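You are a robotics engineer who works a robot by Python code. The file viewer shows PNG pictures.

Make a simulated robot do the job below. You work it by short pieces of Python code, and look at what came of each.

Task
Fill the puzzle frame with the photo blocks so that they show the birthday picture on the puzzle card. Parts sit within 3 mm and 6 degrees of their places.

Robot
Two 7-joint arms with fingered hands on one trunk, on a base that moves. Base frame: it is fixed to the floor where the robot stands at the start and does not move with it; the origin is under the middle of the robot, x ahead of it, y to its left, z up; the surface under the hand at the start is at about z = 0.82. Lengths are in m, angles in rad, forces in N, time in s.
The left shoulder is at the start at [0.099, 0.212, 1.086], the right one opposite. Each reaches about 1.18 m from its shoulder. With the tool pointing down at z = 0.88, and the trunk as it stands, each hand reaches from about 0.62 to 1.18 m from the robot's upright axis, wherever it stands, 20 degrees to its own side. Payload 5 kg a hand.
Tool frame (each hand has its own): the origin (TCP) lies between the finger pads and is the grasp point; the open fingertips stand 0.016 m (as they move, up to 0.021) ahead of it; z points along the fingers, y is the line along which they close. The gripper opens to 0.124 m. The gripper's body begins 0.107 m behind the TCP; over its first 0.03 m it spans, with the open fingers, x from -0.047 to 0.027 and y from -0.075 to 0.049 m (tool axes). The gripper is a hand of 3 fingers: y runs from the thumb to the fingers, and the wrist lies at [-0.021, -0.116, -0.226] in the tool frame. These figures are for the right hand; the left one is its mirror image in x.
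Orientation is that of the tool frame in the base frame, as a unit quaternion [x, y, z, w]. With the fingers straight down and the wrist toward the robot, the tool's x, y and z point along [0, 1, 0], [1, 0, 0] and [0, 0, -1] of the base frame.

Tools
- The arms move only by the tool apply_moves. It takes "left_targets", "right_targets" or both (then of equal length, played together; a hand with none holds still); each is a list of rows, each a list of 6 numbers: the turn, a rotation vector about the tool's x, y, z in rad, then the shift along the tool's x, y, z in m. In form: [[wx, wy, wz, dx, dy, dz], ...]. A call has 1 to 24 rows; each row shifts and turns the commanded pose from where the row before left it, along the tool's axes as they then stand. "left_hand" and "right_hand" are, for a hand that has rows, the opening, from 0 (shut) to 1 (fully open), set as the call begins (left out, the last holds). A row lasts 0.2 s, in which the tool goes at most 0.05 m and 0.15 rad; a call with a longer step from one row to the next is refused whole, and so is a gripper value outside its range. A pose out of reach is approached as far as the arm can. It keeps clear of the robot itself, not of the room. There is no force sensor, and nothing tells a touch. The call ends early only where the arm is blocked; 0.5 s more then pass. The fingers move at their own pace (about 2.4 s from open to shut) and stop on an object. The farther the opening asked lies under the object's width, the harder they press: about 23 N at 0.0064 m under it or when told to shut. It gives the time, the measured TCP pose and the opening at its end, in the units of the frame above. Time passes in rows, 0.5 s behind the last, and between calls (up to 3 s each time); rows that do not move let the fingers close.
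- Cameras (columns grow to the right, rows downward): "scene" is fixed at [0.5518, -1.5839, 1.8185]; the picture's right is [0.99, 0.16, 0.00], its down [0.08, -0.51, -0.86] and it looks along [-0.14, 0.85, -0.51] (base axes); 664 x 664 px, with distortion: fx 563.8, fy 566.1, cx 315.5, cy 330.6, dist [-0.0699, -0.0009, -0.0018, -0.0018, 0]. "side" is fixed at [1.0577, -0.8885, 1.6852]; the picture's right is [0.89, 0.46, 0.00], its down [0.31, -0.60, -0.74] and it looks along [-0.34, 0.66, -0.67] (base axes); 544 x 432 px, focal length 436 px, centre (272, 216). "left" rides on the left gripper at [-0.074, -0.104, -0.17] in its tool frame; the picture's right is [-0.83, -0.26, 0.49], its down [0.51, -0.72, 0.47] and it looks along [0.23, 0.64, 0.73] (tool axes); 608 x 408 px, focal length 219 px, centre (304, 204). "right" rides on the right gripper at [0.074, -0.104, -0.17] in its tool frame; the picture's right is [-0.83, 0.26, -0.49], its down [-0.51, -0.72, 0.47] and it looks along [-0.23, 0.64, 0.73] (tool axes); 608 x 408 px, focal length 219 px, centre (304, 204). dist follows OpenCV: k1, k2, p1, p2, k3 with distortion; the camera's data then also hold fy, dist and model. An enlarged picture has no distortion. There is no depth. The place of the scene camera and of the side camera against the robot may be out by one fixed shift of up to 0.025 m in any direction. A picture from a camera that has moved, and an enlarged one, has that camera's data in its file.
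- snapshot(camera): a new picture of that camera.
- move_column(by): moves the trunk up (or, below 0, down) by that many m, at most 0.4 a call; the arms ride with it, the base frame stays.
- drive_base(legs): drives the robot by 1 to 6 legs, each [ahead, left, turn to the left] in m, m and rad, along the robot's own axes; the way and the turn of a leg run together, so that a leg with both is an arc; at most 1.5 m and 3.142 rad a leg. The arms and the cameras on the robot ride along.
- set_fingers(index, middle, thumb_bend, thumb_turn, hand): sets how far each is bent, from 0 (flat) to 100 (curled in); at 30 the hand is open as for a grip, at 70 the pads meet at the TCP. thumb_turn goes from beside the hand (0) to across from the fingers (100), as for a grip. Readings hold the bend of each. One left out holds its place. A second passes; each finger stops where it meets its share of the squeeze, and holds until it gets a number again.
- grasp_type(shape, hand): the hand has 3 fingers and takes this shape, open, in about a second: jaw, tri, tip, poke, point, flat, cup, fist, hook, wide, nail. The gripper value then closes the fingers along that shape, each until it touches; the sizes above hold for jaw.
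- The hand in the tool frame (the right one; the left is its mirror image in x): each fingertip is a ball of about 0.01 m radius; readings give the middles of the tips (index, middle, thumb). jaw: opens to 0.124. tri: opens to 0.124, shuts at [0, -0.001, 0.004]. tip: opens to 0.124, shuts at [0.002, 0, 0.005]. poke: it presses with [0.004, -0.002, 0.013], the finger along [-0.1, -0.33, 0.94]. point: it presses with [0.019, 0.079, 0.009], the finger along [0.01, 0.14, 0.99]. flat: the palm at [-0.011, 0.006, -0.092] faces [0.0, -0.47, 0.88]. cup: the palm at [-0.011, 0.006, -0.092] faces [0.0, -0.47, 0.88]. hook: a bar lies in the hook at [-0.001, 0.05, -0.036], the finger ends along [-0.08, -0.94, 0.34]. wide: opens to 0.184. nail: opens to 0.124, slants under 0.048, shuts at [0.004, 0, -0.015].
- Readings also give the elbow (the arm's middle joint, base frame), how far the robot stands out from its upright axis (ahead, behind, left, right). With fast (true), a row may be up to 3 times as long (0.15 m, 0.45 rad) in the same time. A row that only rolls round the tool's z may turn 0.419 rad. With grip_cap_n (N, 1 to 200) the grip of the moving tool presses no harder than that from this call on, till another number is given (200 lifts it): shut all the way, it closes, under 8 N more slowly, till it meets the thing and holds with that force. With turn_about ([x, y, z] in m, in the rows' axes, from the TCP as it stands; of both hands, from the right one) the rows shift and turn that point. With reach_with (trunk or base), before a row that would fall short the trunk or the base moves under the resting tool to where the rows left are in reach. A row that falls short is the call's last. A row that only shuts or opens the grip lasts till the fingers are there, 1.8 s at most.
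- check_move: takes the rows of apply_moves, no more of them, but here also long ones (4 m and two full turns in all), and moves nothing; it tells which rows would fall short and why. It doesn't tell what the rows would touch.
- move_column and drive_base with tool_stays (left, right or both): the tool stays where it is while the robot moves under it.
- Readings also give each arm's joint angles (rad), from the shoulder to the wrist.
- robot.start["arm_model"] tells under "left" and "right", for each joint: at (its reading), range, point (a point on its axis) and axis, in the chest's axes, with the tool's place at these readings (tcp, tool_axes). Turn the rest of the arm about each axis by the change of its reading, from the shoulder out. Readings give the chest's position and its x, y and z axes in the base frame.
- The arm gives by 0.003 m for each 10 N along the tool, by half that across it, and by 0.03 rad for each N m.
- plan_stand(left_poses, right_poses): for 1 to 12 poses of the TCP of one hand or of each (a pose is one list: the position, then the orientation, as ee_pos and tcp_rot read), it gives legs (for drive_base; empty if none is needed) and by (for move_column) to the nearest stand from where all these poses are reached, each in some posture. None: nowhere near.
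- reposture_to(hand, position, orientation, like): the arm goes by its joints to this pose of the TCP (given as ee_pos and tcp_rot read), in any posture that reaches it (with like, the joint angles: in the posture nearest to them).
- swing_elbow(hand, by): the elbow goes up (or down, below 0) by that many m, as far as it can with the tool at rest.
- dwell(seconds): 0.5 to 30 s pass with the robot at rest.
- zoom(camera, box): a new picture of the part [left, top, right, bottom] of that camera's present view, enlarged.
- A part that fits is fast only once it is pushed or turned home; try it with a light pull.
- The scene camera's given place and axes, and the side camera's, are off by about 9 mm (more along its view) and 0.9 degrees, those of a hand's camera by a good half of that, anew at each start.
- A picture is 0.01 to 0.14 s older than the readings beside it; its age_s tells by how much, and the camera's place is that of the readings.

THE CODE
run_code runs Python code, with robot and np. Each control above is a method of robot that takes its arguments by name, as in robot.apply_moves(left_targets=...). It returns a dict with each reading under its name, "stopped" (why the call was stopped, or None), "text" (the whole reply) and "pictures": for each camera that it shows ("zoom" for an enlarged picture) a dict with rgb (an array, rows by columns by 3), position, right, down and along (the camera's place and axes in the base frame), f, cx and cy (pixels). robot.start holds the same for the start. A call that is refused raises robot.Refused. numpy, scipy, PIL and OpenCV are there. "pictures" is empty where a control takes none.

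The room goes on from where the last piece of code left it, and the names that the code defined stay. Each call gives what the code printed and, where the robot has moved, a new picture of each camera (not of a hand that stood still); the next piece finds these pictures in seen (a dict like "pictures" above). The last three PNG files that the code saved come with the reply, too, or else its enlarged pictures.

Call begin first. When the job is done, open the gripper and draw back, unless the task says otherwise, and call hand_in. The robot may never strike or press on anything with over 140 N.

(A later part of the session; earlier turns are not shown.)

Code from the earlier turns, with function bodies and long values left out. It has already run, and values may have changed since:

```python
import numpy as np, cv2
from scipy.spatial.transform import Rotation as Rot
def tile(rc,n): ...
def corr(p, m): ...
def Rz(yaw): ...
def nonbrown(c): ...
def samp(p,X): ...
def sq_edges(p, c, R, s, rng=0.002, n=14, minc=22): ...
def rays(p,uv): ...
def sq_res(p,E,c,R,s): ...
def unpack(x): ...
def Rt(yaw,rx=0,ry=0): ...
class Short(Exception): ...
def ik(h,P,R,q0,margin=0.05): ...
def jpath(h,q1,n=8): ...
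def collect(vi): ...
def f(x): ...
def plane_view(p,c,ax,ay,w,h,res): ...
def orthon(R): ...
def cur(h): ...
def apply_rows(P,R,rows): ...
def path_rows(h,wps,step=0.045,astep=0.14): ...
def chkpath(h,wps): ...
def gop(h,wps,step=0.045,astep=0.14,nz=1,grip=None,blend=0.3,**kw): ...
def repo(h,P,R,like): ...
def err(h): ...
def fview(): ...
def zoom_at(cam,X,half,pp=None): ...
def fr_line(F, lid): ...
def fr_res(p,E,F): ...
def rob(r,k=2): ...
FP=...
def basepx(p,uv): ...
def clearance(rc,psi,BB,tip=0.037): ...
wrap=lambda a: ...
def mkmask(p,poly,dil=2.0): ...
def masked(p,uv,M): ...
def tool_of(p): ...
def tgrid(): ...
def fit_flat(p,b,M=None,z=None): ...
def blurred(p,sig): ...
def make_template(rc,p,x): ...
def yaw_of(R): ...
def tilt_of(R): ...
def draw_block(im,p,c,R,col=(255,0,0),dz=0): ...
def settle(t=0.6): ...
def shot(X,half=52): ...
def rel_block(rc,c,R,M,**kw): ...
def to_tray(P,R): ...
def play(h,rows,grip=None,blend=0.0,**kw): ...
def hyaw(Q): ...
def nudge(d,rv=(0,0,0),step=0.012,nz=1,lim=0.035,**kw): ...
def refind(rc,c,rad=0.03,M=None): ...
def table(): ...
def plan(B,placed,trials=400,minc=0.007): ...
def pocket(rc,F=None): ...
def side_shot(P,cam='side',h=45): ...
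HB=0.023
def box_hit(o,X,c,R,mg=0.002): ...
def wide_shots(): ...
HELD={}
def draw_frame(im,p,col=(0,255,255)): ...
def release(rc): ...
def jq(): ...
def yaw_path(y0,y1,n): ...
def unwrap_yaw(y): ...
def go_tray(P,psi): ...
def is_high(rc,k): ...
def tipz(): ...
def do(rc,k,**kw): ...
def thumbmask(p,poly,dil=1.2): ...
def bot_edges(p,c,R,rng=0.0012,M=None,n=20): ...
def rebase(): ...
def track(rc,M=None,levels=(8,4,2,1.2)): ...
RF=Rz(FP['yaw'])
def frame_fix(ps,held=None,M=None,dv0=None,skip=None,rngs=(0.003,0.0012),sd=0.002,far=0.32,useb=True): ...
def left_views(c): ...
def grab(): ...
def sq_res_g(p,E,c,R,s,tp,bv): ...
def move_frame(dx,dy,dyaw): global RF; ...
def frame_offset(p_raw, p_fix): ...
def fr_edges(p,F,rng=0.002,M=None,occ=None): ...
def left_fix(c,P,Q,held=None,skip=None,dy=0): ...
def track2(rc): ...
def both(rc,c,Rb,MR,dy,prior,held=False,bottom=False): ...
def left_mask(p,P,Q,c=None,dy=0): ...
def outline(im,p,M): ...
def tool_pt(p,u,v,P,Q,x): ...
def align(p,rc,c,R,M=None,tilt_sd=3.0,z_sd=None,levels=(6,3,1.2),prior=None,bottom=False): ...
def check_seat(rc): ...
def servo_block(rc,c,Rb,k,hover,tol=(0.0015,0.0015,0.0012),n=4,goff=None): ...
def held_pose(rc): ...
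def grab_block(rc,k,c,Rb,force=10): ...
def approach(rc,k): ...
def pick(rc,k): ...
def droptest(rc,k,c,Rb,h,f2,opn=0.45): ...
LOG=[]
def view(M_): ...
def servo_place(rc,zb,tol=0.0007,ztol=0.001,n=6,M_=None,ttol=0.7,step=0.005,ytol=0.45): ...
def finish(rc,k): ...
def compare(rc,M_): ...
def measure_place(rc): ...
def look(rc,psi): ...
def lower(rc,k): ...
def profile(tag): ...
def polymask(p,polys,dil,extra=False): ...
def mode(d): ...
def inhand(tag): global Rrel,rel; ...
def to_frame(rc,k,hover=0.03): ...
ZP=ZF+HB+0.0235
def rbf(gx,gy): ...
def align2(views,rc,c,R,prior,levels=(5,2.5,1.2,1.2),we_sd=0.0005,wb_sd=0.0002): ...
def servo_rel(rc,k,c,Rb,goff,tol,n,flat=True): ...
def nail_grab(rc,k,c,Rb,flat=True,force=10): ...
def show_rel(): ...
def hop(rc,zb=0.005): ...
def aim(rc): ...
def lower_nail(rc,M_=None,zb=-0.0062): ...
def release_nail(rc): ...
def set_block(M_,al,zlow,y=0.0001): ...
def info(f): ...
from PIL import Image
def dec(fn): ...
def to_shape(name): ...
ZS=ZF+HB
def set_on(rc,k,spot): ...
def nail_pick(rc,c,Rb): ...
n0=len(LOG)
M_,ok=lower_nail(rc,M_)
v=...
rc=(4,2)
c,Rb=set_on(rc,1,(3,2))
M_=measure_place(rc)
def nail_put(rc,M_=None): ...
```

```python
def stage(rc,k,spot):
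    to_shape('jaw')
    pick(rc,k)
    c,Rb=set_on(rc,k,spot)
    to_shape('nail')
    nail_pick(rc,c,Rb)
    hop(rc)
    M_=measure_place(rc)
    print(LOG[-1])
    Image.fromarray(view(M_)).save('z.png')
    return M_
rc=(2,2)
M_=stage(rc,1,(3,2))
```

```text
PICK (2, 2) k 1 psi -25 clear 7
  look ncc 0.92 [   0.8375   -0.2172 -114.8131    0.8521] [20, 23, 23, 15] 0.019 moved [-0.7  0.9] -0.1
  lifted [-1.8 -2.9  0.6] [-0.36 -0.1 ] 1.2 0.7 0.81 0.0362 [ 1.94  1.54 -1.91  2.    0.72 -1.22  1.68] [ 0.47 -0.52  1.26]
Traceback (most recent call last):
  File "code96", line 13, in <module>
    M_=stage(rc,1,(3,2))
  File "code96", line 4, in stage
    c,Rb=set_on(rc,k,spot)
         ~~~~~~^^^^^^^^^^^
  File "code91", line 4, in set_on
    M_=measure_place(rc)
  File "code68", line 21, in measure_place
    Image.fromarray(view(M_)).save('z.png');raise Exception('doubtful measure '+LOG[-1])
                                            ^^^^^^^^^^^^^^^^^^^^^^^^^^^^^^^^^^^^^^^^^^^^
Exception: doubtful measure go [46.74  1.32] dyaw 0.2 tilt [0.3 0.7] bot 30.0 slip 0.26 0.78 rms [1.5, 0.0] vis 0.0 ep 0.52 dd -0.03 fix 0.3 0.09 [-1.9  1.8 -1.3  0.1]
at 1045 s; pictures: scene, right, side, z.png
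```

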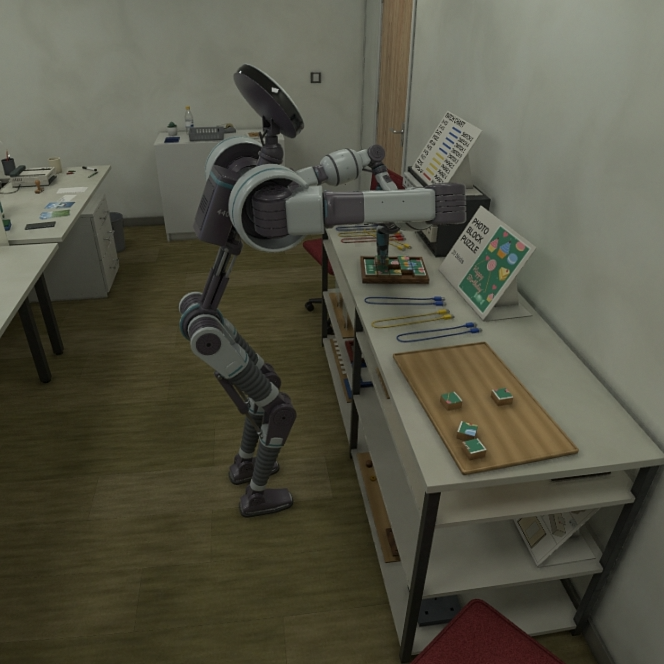

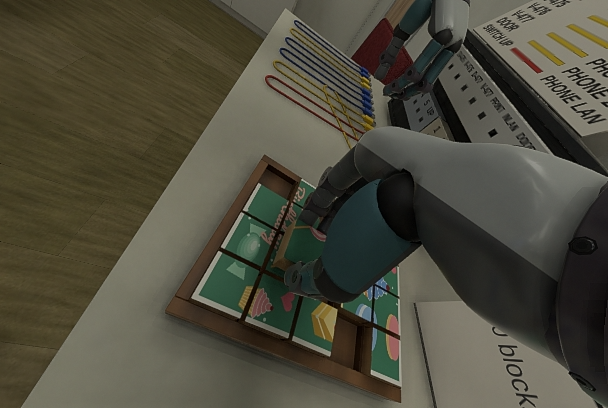

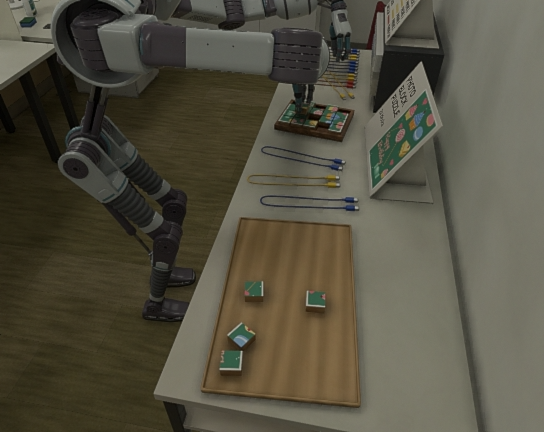

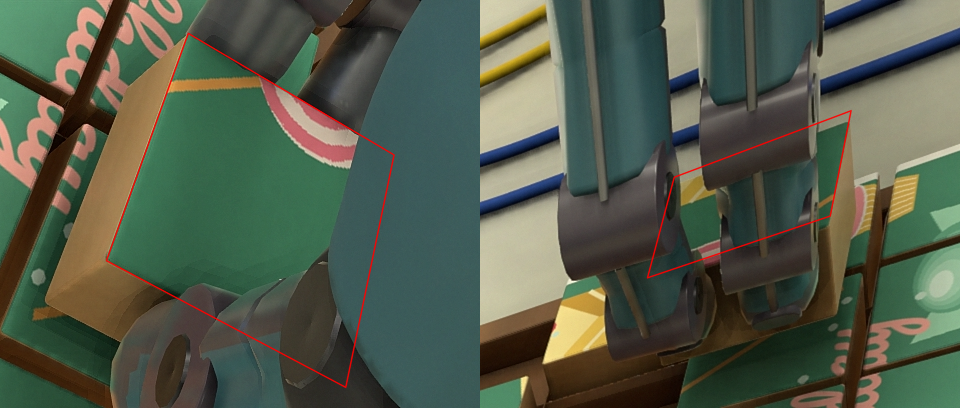

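```python
def meas_soft(rc):
    try: return measure_place(rc)
    except Exception as e:
        print('  soft:',str(e)[:170])
        p,c,Rb,q=held_pose(rc)
        return dict(c=c,R=Rb,bot=c[2]-HB-0.0005,dy=wrap(FP['yaw']-yaw_of(Rb)))
def put_on(rc,spot):
    M_=meas_soft(rc)
    print('  over plateau: bot %.1f'%((M_['bot']-ZS)*1000),'off',np.round((M_['c']-pocket(spot))[:2]*1000,1),'dy',round(M_['dy'],1),tilt_of(M_['R']))
    d=(pocket(spot)-M_['c']); d[2]=ZS+0.004-M_['bot']
    nudge(d,step=0.006); settle(0.5)
    M_=meas_soft(rc)
    tl=np.cross(M_['R'][:,2],[0,0,1.0])
    nudge([0,0,ZS+0.0004-M_['bot']],[tl[0],tl[1],np.radians(M_['dy'])],step=0.003); settle(0.5)
    M_=meas_soft(rc)
    print('  down: bot %.1f'%((M_['bot']-ZS)*1000),'off',np.round((M_['c']-pocket(spot))[:2]*1000,1),'dy',round(M_['dy'],1),tilt_of(M_['R']))
    assert M_['bot']-ZS<0.0025
    play('right',[[0]*6]*3,grip=0.45); settle(0.5)
    nudge([0,0,0.03],step=0.01)
    HELD.clear()
    return np.array([M_['c'][0],M_['c'][1],ZP]),Rz(yaw_of(M_['R']))
def set_on(rc,k,spot):
    to_frame(spot,k)
    return put_on(rc,spot)
c,Rb=put_on(rc,(3,2))
to_shape('nail')
nail_pick(rc,c,Rb)
hop(rc)
M_=measure_place(rc)
print(LOG[-1])
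Image.fromarray(view(M_)).save('z.png')
```

```text
soft: doubtful measure go [46.74  1.38] dyaw 0.2 tilt [0.3 0.7] bot 30.0 slip 0.03 0.03 rms [1.5, 0.0] vis 0.0 ep 0.52 dd -0.02 fix 0.29 0.09 [-1.9  1.8 -1.3  0.1]
  over plateau: bot 16.7 off [-1.   0.8] dy 0.3 [0.04 0.64]
  soft: doubtful measure go [45.29  2.86] dyaw 0.3 tilt [0.2 0.6] bot 17.0 slip 0.11 0.08 rms [1.4, 0.0] vis 0.0 ep 0.53 dd -0.02 fix 0.23 0.09 [-1.6  0.8 -1.5  0.1]
  soft: doubtful measure go [45.32  2.78] dyaw -0.4 tilt [0.2 0. ] bot 14.6 slip 0.14 0.26 rms [1.5, 0.0] vis 0.0 ep 0.52 dd -0.04 fix 0.27 0.09 [-2.1  1.9 -3.1 -0. ]
  down: bot -0.8 off [ 0.5 -0.1] dy 0.2 [-0.44 -0.05]
  hover True [-0.6 -0.3  7.1]
  nails [ 3.28 -1.26 -8.25] 3.3 0.0356
  up [ 3.34 -1.3  -7.91] [ 0.7 -7.3  0.1]
go [0.19 1.01] dyaw -0.0 tilt [-0.2  0.4] bot 17.5 slip 0.48 0.59 rms [3.8, 3.7] vis 0.82 ep 0.09 dd 0.43 fix 0.05 0.11 [ 0.2  1.4 -2.3 -0. ]
at 1075 s; pictures: scene, right, side, z.png
```

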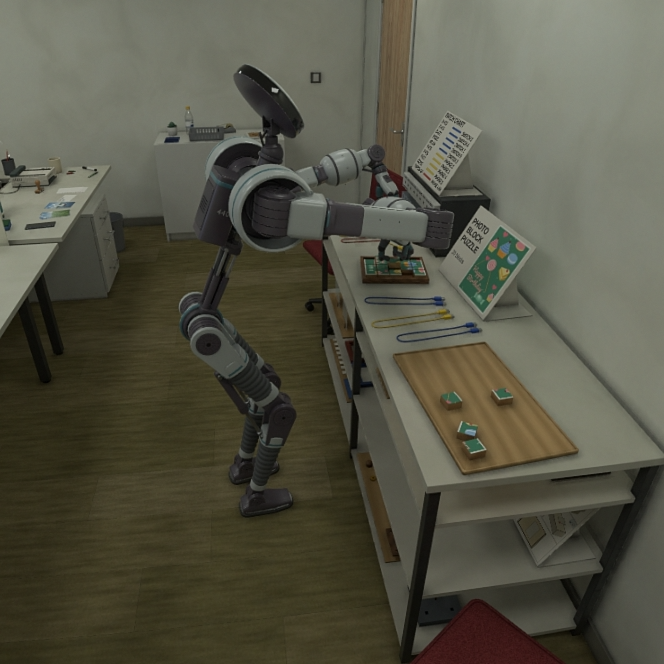

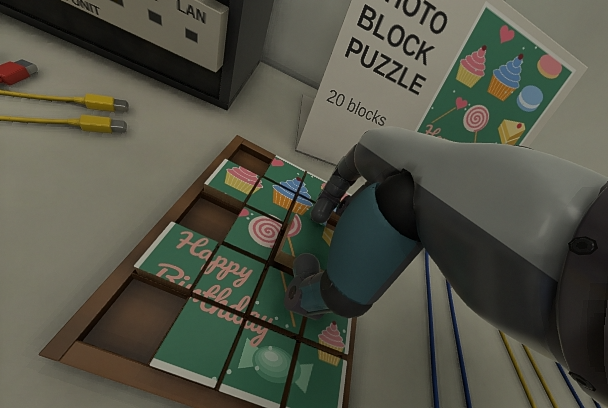

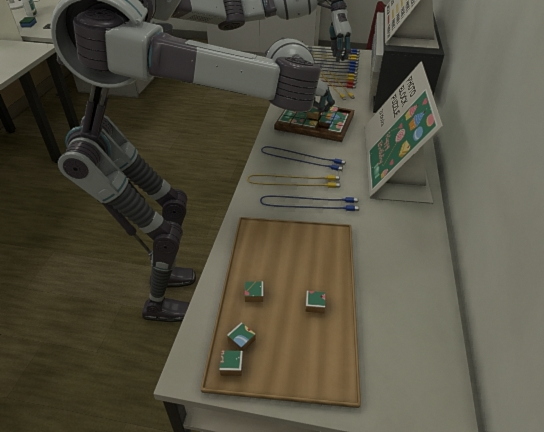

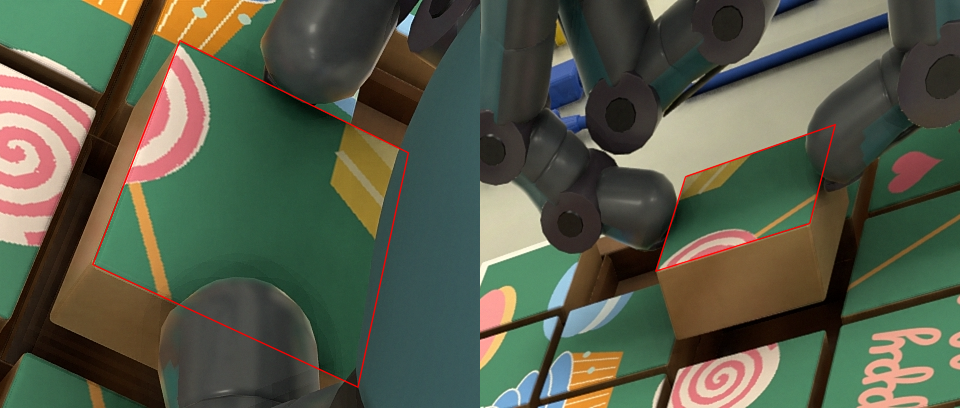

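```python
print(nail_put(rc,M_))
table()
```

```text
touched, lift and retry go [0.33 1.1 ] dyaw 0.3 tilt [-0.4  0.2] bot -0.9 slip 0.04 0.04 rms [4.0, 3.8] vis 0.82 ep 0.15 dd 0.50 fix 0.05 0.1 [-0.   1.  -0.9 -0. ]
True 16
go [-0.04 -0.11] dyaw -0.1 tilt [0.1 0. ] bot 2.1 slip 0.06 0.02 rms [4.0, 3.8] vis 0.8 ep 0.12 dd -0.56 fix 0.05 0.11 [ 0.9  0.7 -0.5  0.1]
go [-0.56  0.48] dyaw 0.5 tilt [0.5 0.2] bot -1.9 slip 0.28 0.71 rms [3.9, 3.9] vis 0.81 ep 0.15 dd -0.50 fix 0.06 0.1 [-0.3  0.8  0.1 -0. ]
go [0.01 0.35] dyaw 0.5 tilt [0.5 0.4] bot -5.8 slip 0.06 0.17 rms [4.0, 3.9] vis 0.82 ep 0.13 dd -0.61 fix 0.05 0.1 [-0.6  1.1 -0.6 -0.1]
  SEAT (2, 2) off [-0.15  0.41 -0.09] dyaw 0.16 tilt [ 0.12 -0.19] [(1.1, 0.93), (1.6, 0.87)] (0.07, 0.1, array([-0.3,  1.3, -0.1,  0. ]))
True
(0, 0) [   0.8662   -0.2897 -158.1892] [(-158, 75), (-68, 106), (21, 76), (111, 108)]
(1, 3) [   0.7593   -0.4512 -104.8295] [(-104, -6), (-14, 6), (75, 2), (165, 15)]
(2, 0) [  0.7228  -0.33   -61.388 ] [(-61, 45), (28, 75), (118, 50), (-151, 74)]
(4, 0) [   0.772    -0.5132 -153.7147] [(-153, 28), (-63, -5), (26, 19), (116, -10)]
at 1100 s; pictures: scene, right, side, z.png
```

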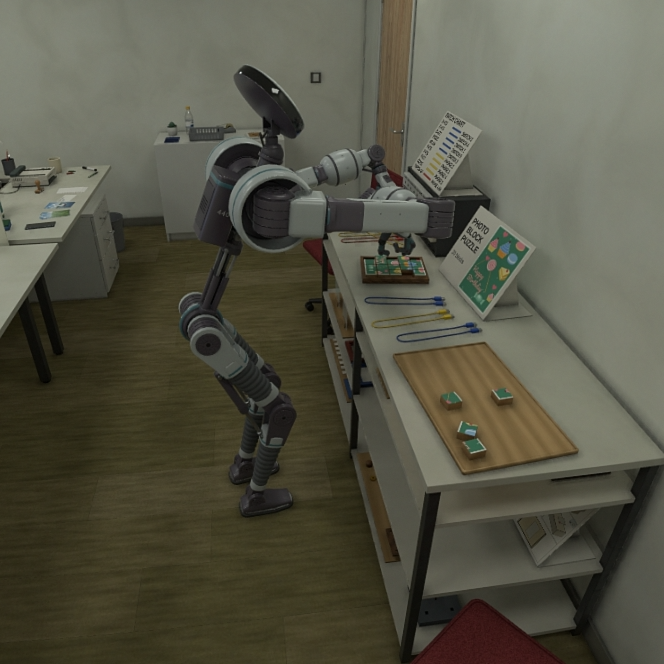

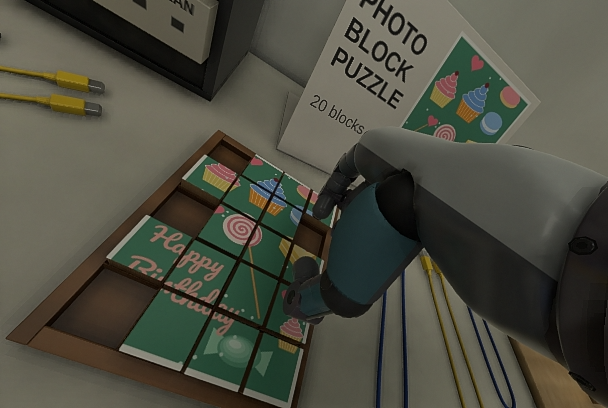

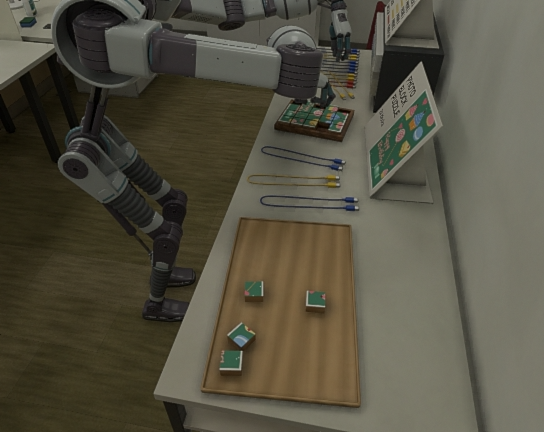

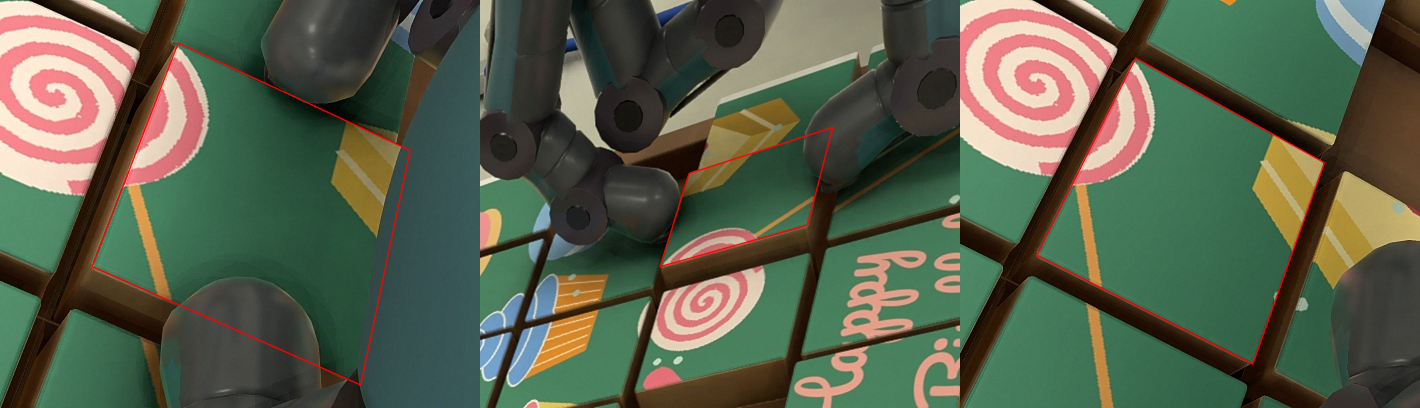

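```python
rc=(1,3)
M_=stage(rc,1,(1,2))
```

```text
PICK (1, 3) k 1 psi -15 clear 6
  look ncc 0.88 [   0.7597   -0.4514 -104.9337    0.852 ] [24, 24, 11, 24] 0.018 moved [ 0.4 -0.2] -0.1
  lifted [-1.2 -2.8  0.7] [-0.35 -0.34] 1.3 0.4 0.23 0.0394 [ 2.02  2.02 -1.96  1.96  0.83 -0.83  1.05] [ 0.26 -0.6   1.25]
  over plateau: bot 19.0 off [-3.2 -0.6] dy 0.3 [-1.24  0.21]
  down: bot 0.9 off [2.3 0.1] dy -0.0 [-0.13  0.29]
  hover True [0.7 0.  6.3]
  nails [ 3.5  -0.97 -8.47] 3.4 0.0363
  up [ 3.49 -0.98 -8.15] [ 0.5 -6.9  0.4]
go [-2.54  2.46] dyaw -1.3 tilt [-1.1  1.2] bot 18.5 slip 1.20 1.97 rms [3.6, 3.9] vis 0.8 ep 0.08 dd 0.21 fix 0.05 0.1 [ 1.2  0.8 -0.2  0.1]
at 1157 s; pictures: scene, right, side, z.png
```

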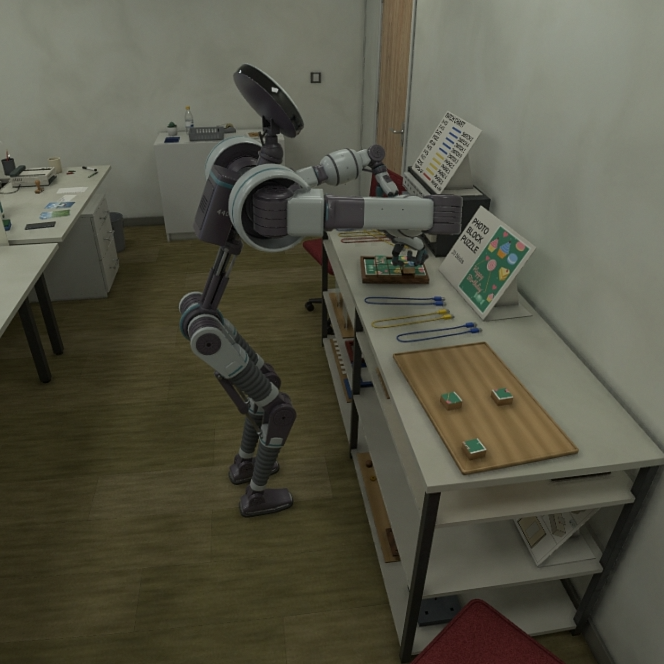

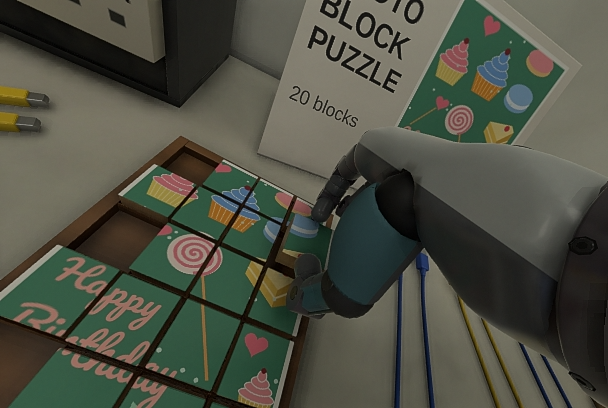

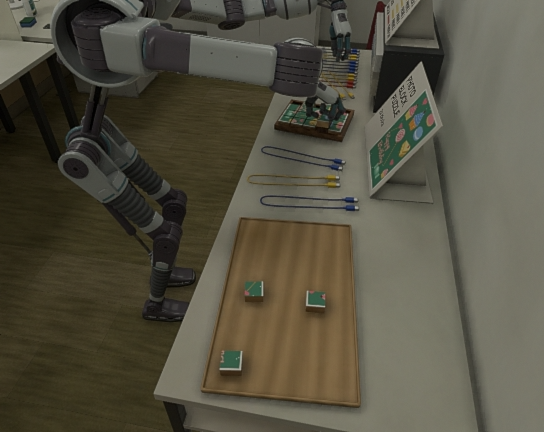

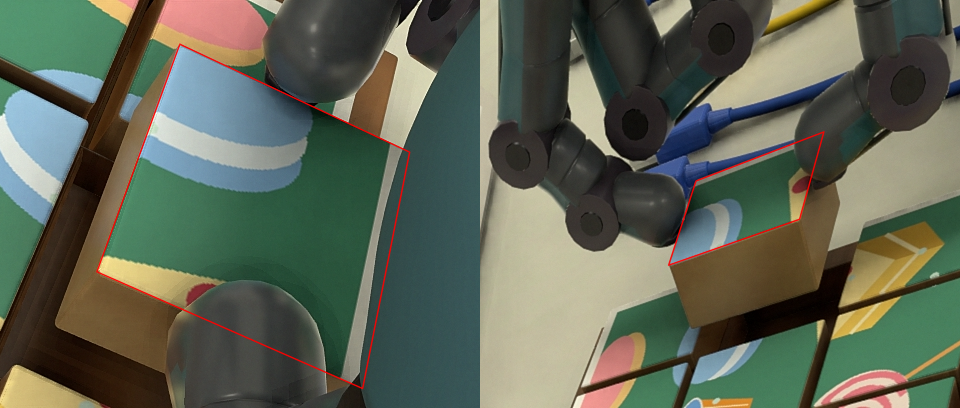

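```python
print(nail_put(rc,M_))
table()
```

```text
True 9
go [ 0.23 -0.17] dyaw 0.2 tilt [-0.1 -0.1] bot 1.8 slip 0.09 0.05 rms [3.3, 4.1] vis 0.8 ep 0.12 dd 0.23 fix 0.06 0.1 [-0.2  0.4 -0.2  0. ]
go [ 0.24 -0.28] dyaw 0.2 tilt [-0.1 -0. ] bot -2.3 slip 0.12 0.07 rms [3.2, 4.2] vis 0.8 ep 0.08 dd 0.28 fix 0.05 0.11 [ 1.2  2.5 -1.  -0. ]
go [0.19 0.67] dyaw 0.2 tilt [-0.1 -0.2] bot -5.7 slip 0.01 0.10 rms [3.2, 3.9] vis 0.8 ep 0.08 dd 0.30 fix 0.05 0.11 [ 0.4  0.4 -0.3  0. ]
  SEAT (1, 3) off [ 0.1  -0.53 -0.12] dyaw 0.23 tilt [ 0.04 -0.09] [(1.0, 0.93), (1.4, 0.87)] (0.06, 0.11, array([ 0.7,  2. , -0.3,  0.1]))
True
(0, 0) [   0.8662   -0.2897 -158.1892] [(-158, 75), (-68, 106), (21, 76), (111, 108)]
(2, 0) [  0.7228  -0.33   -61.388 ] [(-61, 102), (28, 75), (118, 113), (-151, 78)]
(4, 0) [   0.772    -0.5132 -153.7147] [(-153, 150), (-63, 116), (26, 144), (116, 114)]
at 1174 s; pictures: scene, right, side, z.png
```

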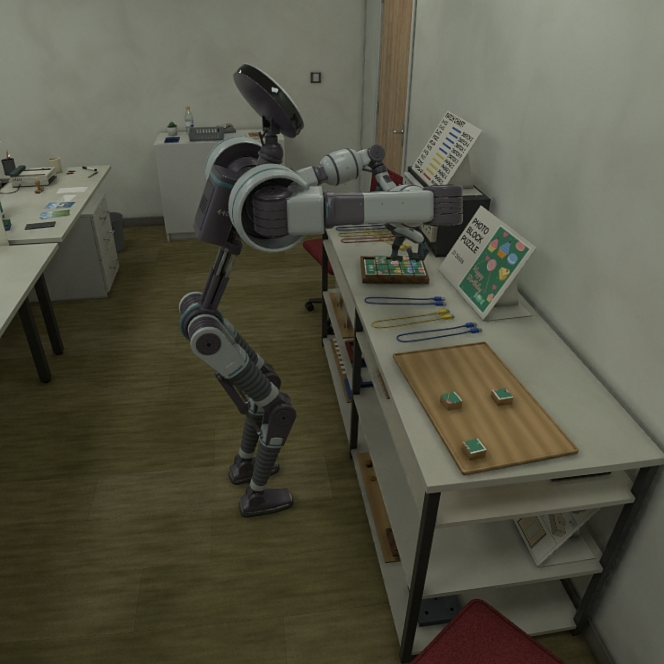

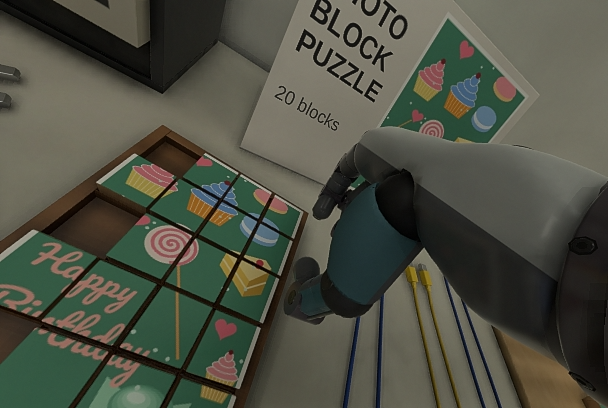

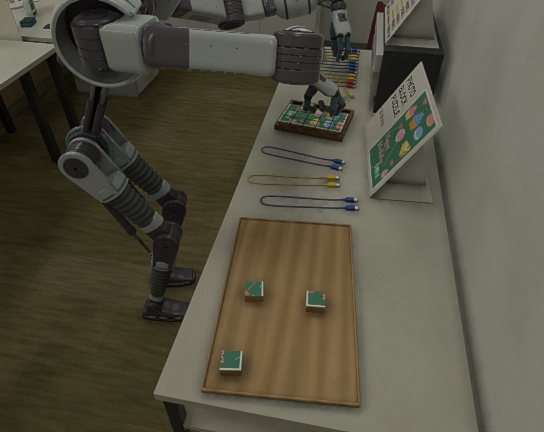

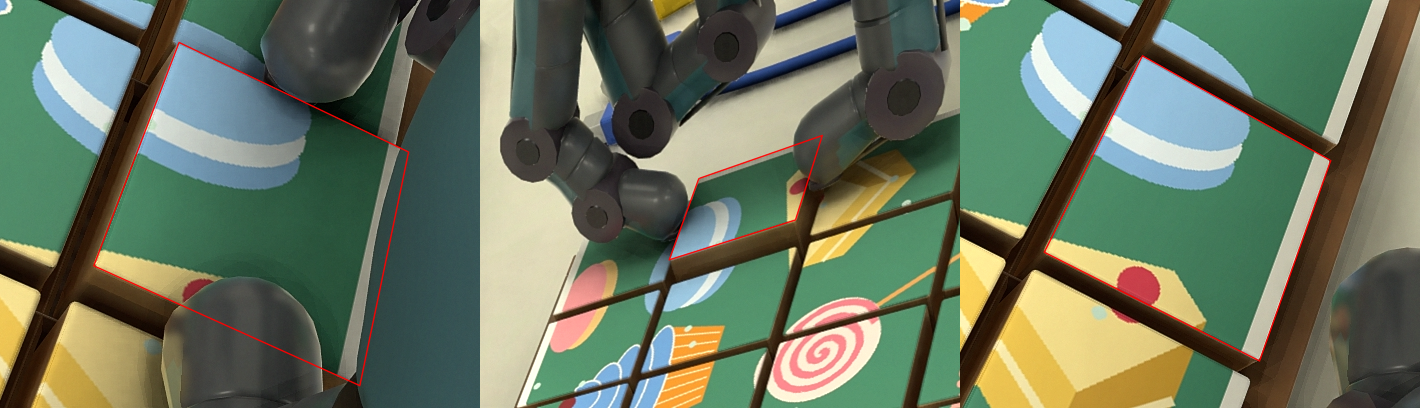

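```python
rc=(2,0)
M_=stage(rc,1,(2,1))
```

```text
PICK (2, 0) k 1 psi 29 clear 75
  look ncc 0.9 [  0.7219  -0.3305 -61.5077   0.8507] [24, 24, 23, 24] 0.017 moved [-0.9 -0.5] -0.1
  lifted [-1.2 -1.4  0.6] [0.62 0.65] 2.0 1.29 1.4 0.0395 [ 2.28  2.07 -2.14  2.04  1.25 -0.73  0.09] [ 0.25 -0.6   1.2 ]
  over plateau: bot 20.6 off [-1.2 -0.7] dy -0.7 [-1.34 -1.13]
  down: bot -0.2 off [2.5 0.5] dy -0.4 [ 0.11 -0.13]
  hover True [0.3 0.1 6.6]
  nails [ 3.36 -1.2  -7.95] 2.9 0.0354
  up [ 3.28 -1.26 -7.65] [ 0.2 -7.2 -0.5]
go [-0.73 -0.49] dyaw -0.2 tilt [-0.4 -0. ] bot 17.5 slip 0.41 0.52 rms [3.2, 3.6] vis 0.8 ep 0.28 dd -0.44 fix 0.14 0.11 [-0.1  0.3 -2.1  0.1]
at 1230 s; pictures: scene, right, side, z.png
```

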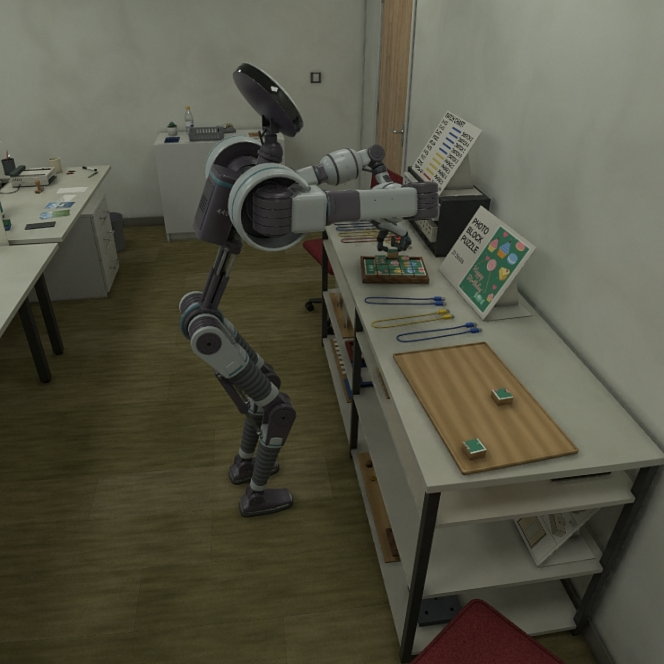

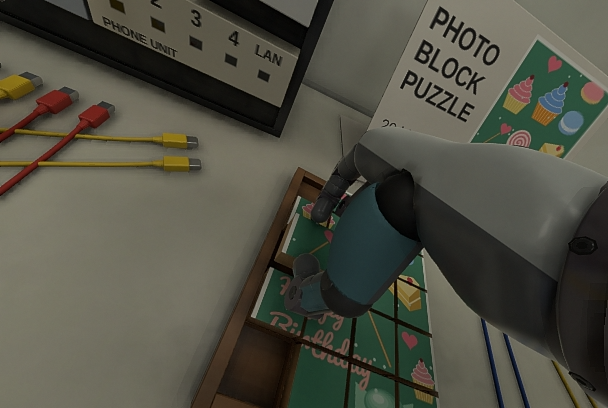

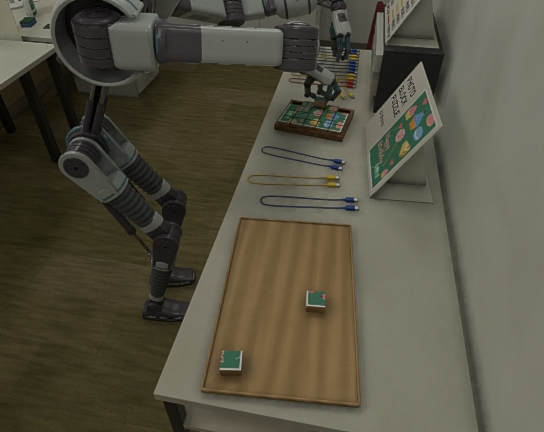

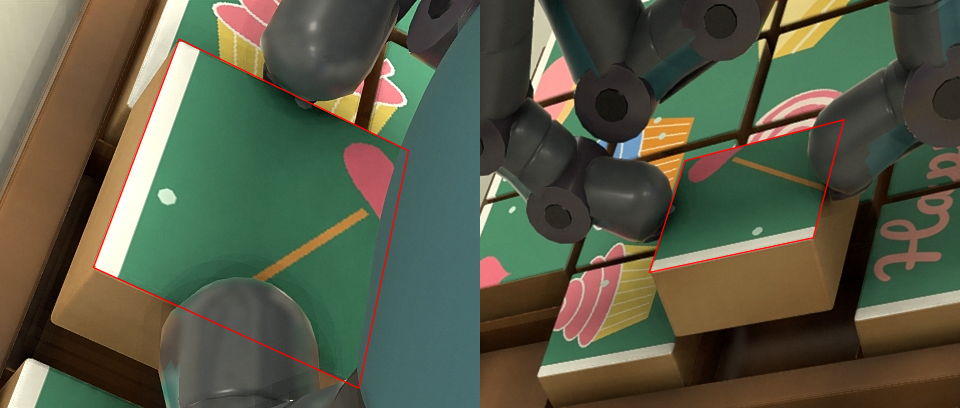

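```python
print(nail_put(rc,M_))
```

```text
touched, lift and retry go [-0.06 -0.82] dyaw -0.1 tilt [ 0.5 -2.8] bot -1.8 slip 0.11 3.00 rms [3.3, 3.5] vis 0.8 ep -0.10 dd -1.50 fix 0.13 0.13 [ 1.3  0.  -1.1  0.1]
Traceback (most recent call last):
  File "code102", line 1, in <module>
    print(nail_put(rc,M_))
          ~~~~~~~~^^^^^^^
  File "code95", line 3, in nail_put
    M_,ok=lower_nail(rc,M_)
          ~~~~~~~~~~^^^^^^^
  File "code81", line 10, in lower_nail
    nudge(M_['e']*0.5+[0,0,FP['zr']-0.0022-M_['bot']],step=0.0015);settle(0.5);M2=measure_place(rc)
                                                                                  ~~~~~~~~~~~~~^^^^
  File "code68", line 21, in measure_place
    Image.fromarray(view(M_)).save('z.png');raise Exception('doubtful measure '+LOG[-1])
                                            ^^^^^^^^^^^^^^^^^^^^^^^^^^^^^^^^^^^^^^^^^^^^
Exception: doubtful measure go [-0.03  2.58] dyaw -0.2 tilt [-1.1  9.3] bot -2.0 slip 0.92 9.69 rms [3.4, 3.4] vis 0.81 ep 0.09 dd -0.22 fix 0.12 0.13 [-0.1 -0.3 -0.9  0.1]
at 1239 s; pictures: scene, right, side, z.png
```

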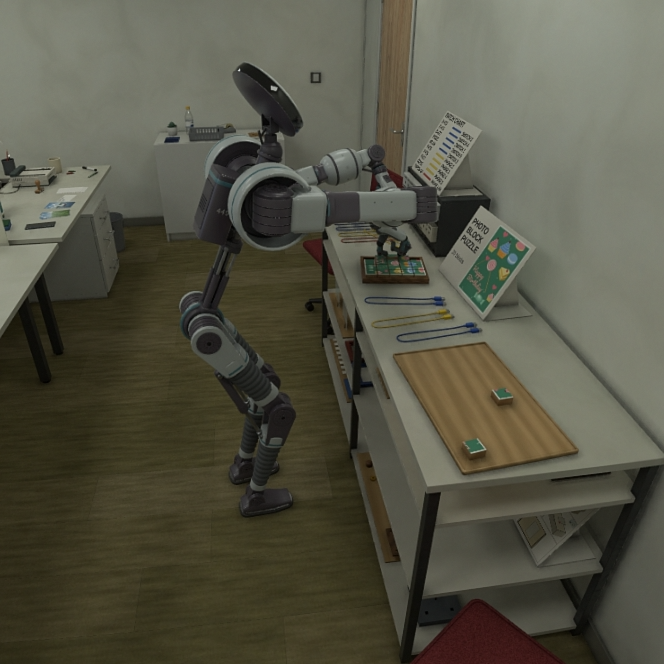

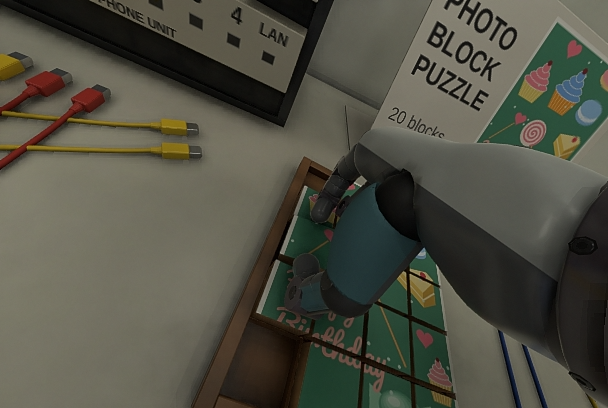

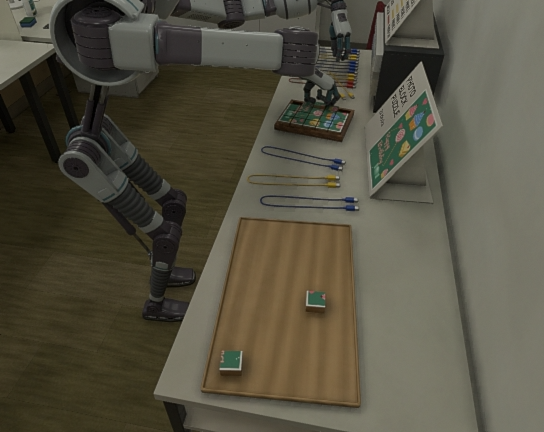

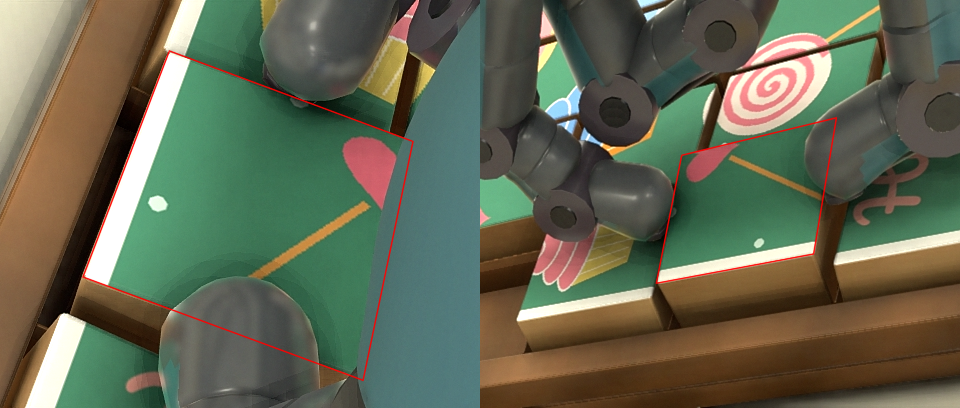

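```python
for l in LOG[-10:]: print(l)
M_=measure_place(rc)
print(LOG[-1]); print(show_rel())
def set_block2(M_,al,zlow,y=0.0):
    Rn=Rz(FP['yaw'])@Rot.from_euler('x',al,degrees=True).as_matrix()
    bc=pocket(rc)+RF@np.array([0,y,0])+[0,0,FP['zr']+zlow+0.022*np.sin(np.radians(abs(al)))]
    Qn=Rn@HELD['Rrel'].T
    Pn=bc+Rn[:,2]*HB-Qn@HELD['rel']
    nudge(Pn-M_['P'],Rot.from_matrix(Qn@M_['Q'].T).as_rotvec(),step=0.001); settle(0.5)
    M_=meas2(rc)
    print(al,LOG[-1],*show_rel())
    return M_
def meas2(rc):
    try: return measure_place(rc)
    except Exception as e:
        print('  again:',str(e)[:120]); return measure_place(rc)
print(pocket(rc),M_['c'],M_['bot'])
Image.fromarray(view(M_)).save('z.png')
```

```text
go [ 0.76 47.46] dyaw -0.7 tilt [-1.3 -1.1] bot 31.9 slip 0.54 1.99 rms [2.4, 1.3] vis 0.08 ep 0.07 dd 0.15 fix 0.08 0.1 [ 0.4 -0.1 -0.2  0. ]
go [-2.39 47.38] dyaw -0.7 tilt [-1.5  0. ] bot 14.0 slip 0.69 1.18 rms [3.5, 1.0] vis 0.08 ep -0.01 dd 0.23 fix 0.09 0.11 [-0.3  1.2  0.2  0. ]
go [-2.52 47.1 ] dyaw -0.4 tilt [ 0.1 -0.1] bot 11.1 slip 1.14 0.53 rms [3.1, 10.7] vis 0.09 ep 0.03 dd 0.30 fix 0.09 0.11 [-0.9  1.  -2.1  0.1]
go [-0.73 -0.49] dyaw -0.2 tilt [-0.4 -0. ] bot 17.5 slip 0.41 0.52 rms [3.2, 3.6] vis 0.8 ep 0.28 dd -0.44 fix 0.14 0.11 [-0.1  0.3 -2.1  0.1]
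go [ 1.38 -0.33] dyaw -0.1 tilt [0.2 0.2] bot 2.8 slip 1.33 0.41 rms [4.0, 3.3] vis 0.79 ep -0.02 dd -1.76 fix 0.11 0.13 [ 0.7  1.6 -2.   0.1]
go [ 0.17 -0.41] dyaw -0.2 tilt [0.2 0.2] bot 2.8 slip 1.23 0.32 rms [3.2, 3.4] vis 0.8 ep 0.18 dd -0.52 fix 0.12 0.12 [-0.   0.1 -2.4  0. ]
go [-0.06 -0.82] dyaw -0.1 tilt [ 0.5 -2.8] bot -1.8 slip 0.11 3.00 rms [3.3, 3.5] vis 0.8 ep -0.10 dd -1.50 fix 0.13 0.13 [ 1.3  0.  -1.1  0.1]
go [0.82 0.14] dyaw -0.1 tilt [ 0.1 -0.2] bot 3.3 slip 0.12 2.54 rms [3.1, 3.3] vis 0.8 ep 0.21 dd -0.52 fix 0.12 0.14 [ 0.6 -1.5 -1.   0. ]
go [-0.12  0.01] dyaw -0.1 tilt [ 0.1 -0.2] bot 3.2 slip 0.18 0.07 rms [3.1, 3.3] vis 0.8 ep 0.16 dd -0.68 fix 0.12 0.13 [ 0.9 -0.3 -1.   0. ]
go [-0.03  2.58] dyaw -0.2 tilt [-1.1  9.3] bot -2.0 slip 0.92 9.69 rms [3.4, 3.4] vis 0.81 ep 0.09 dd -0.22 fix 0.12 0.13 [-0.1 -0.3 -0.9  0.1]
go [-0.01  2.58] dyaw -0.1 tilt [-1.1  9.3] bot -2.0 slip 0.05 0.04 rms [3.5, 3.3] vis 0.81 ep 0.05 dd 0.02 fix 0.14 0.13 [-0.1 -0.3 -0.9  0.1]
(array([ 3.84, -1.67, -7.33]), array([ -0.3, -16.7,  -0.5]))
[0.5136 0.5714 0.    ] [0.5135 0.5724 0.8659] 0.8431888714661043
at 1239 s; pictures: z.png
```

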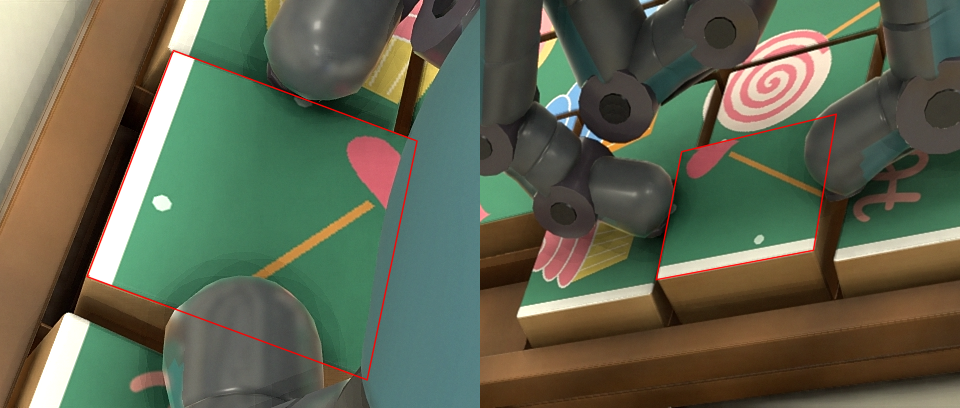

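```python
nudge([0,0,0.006],step=0.002); settle(0.5)
M_=meas2(rc)
print(LOG[-1]); print(show_rel())
Image.fromarray(view(M_)).save('z.png')
```

```text
go [-0.83  2.56] dyaw -0.4 tilt [-0.8  6.8] bot 2.7 slip 0.30 2.63 rms [3.4, 3.2] vis 0.8 ep 0.13 dd -0.00 fix 0.12 0.15 [ 0.9 -0.6 -1.7  0.1]
(array([ 3.59, -1.57, -7.21]), array([ -0.4, -14.1,  -0.8]))
at 1241 s; pictures: scene, right, side, z.png
```

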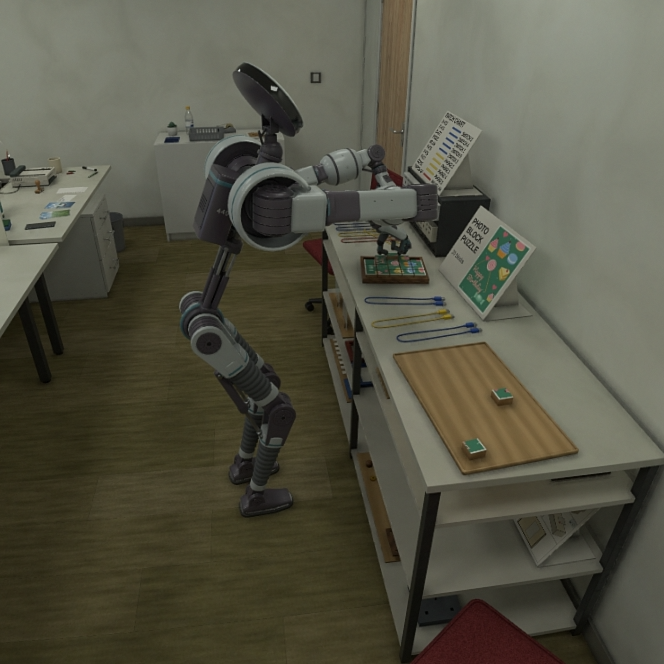

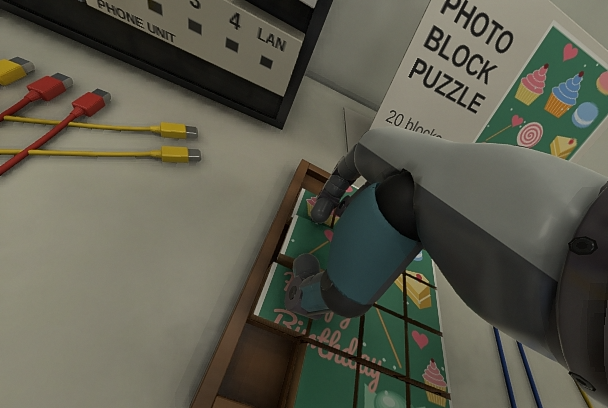

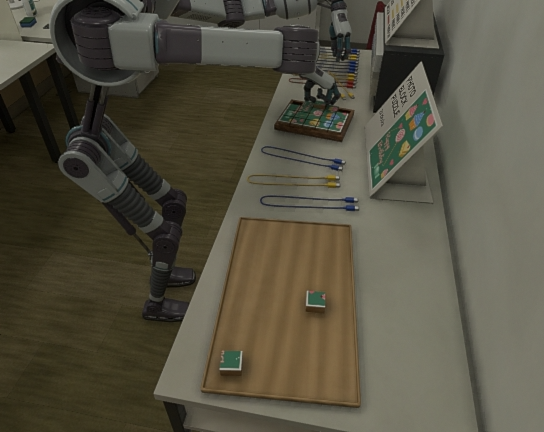

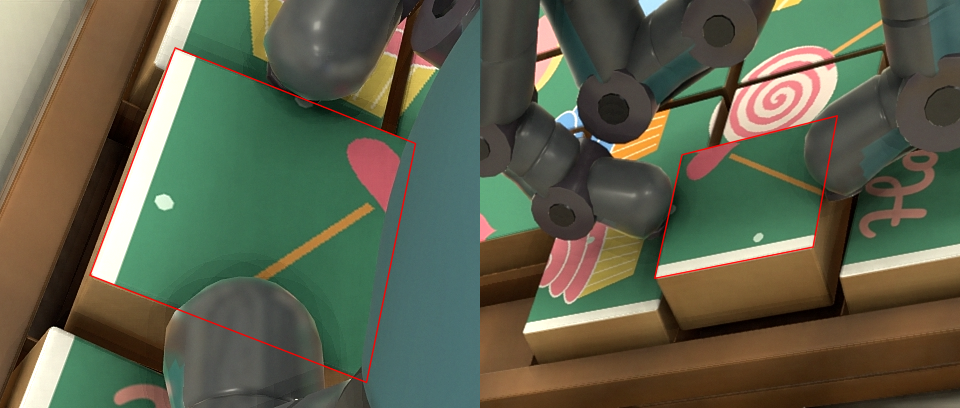

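```python
M_=set_block2(M_,-6.8,0.0005,-0.001)
M_=set_block2(M_,-6.8,-0.002,-0.0008)
M_=set_block2(M_,-6.5,-0.003,0.0)
M_=set_block2(M_,-5,-0.003,0.0001)
Image.fromarray(view(M_)).save('z.png')
```

```text
-6.8 go [-0.24  2.45] dyaw 0.1 tilt [-1.5  7.5] bot 1.9 slip 0.10 0.92 rms [3.3, 3.2] vis 0.81 ep 0.04 dd 0.11 fix 0.12 0.15 [ 0.4  1.3 -0.9  0.2] [ 3.53 -1.52 -7.13] [ -0.3 -15.   -0.7]
  again: doubtful measure go [ 0.88 -2.27] dyaw 0.0 tilt [-0.7  6.4] bot 2.9 slip 0.15 0.26 rms [3.5, 3.4] vis 0.8 ep 0.10 dd 0.0
Traceback (most recent call last):
  File "code105", line 2, in <module>
    M_=set_block2(M_,-6.8,-0.002,-0.0008)
  File "code103", line 10, in set_block2
    M_=meas2(rc)
  File "code103", line 16, in meas2
    print('  again:',str(e)[:120]); return measure_place(rc)
                                           ~~~~~~~~~~~~~^^^^
  File "code68", line 21, in measure_place
    Image.fromarray(view(M_)).save('z.png');raise Exception('doubtful measure '+LOG[-1])
                                            ^^^^^^^^^^^^^^^^^^^^^^^^^^^^^^^^^^^^^^^^^^^^
Exception: doubtful measure go [ 0.85 -2.17] dyaw -0.0 tilt [-0.8  6.4] bot 2.8 slip 0.14 0.05 rms [3.4, 3.3] vis 0.8 ep 0.07 dd 0.19 fix 0.22 0.16 [ 0.9  0.  -1.3 -0.1]
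at 1244 s; pictures: scene, right, side, z.png
```

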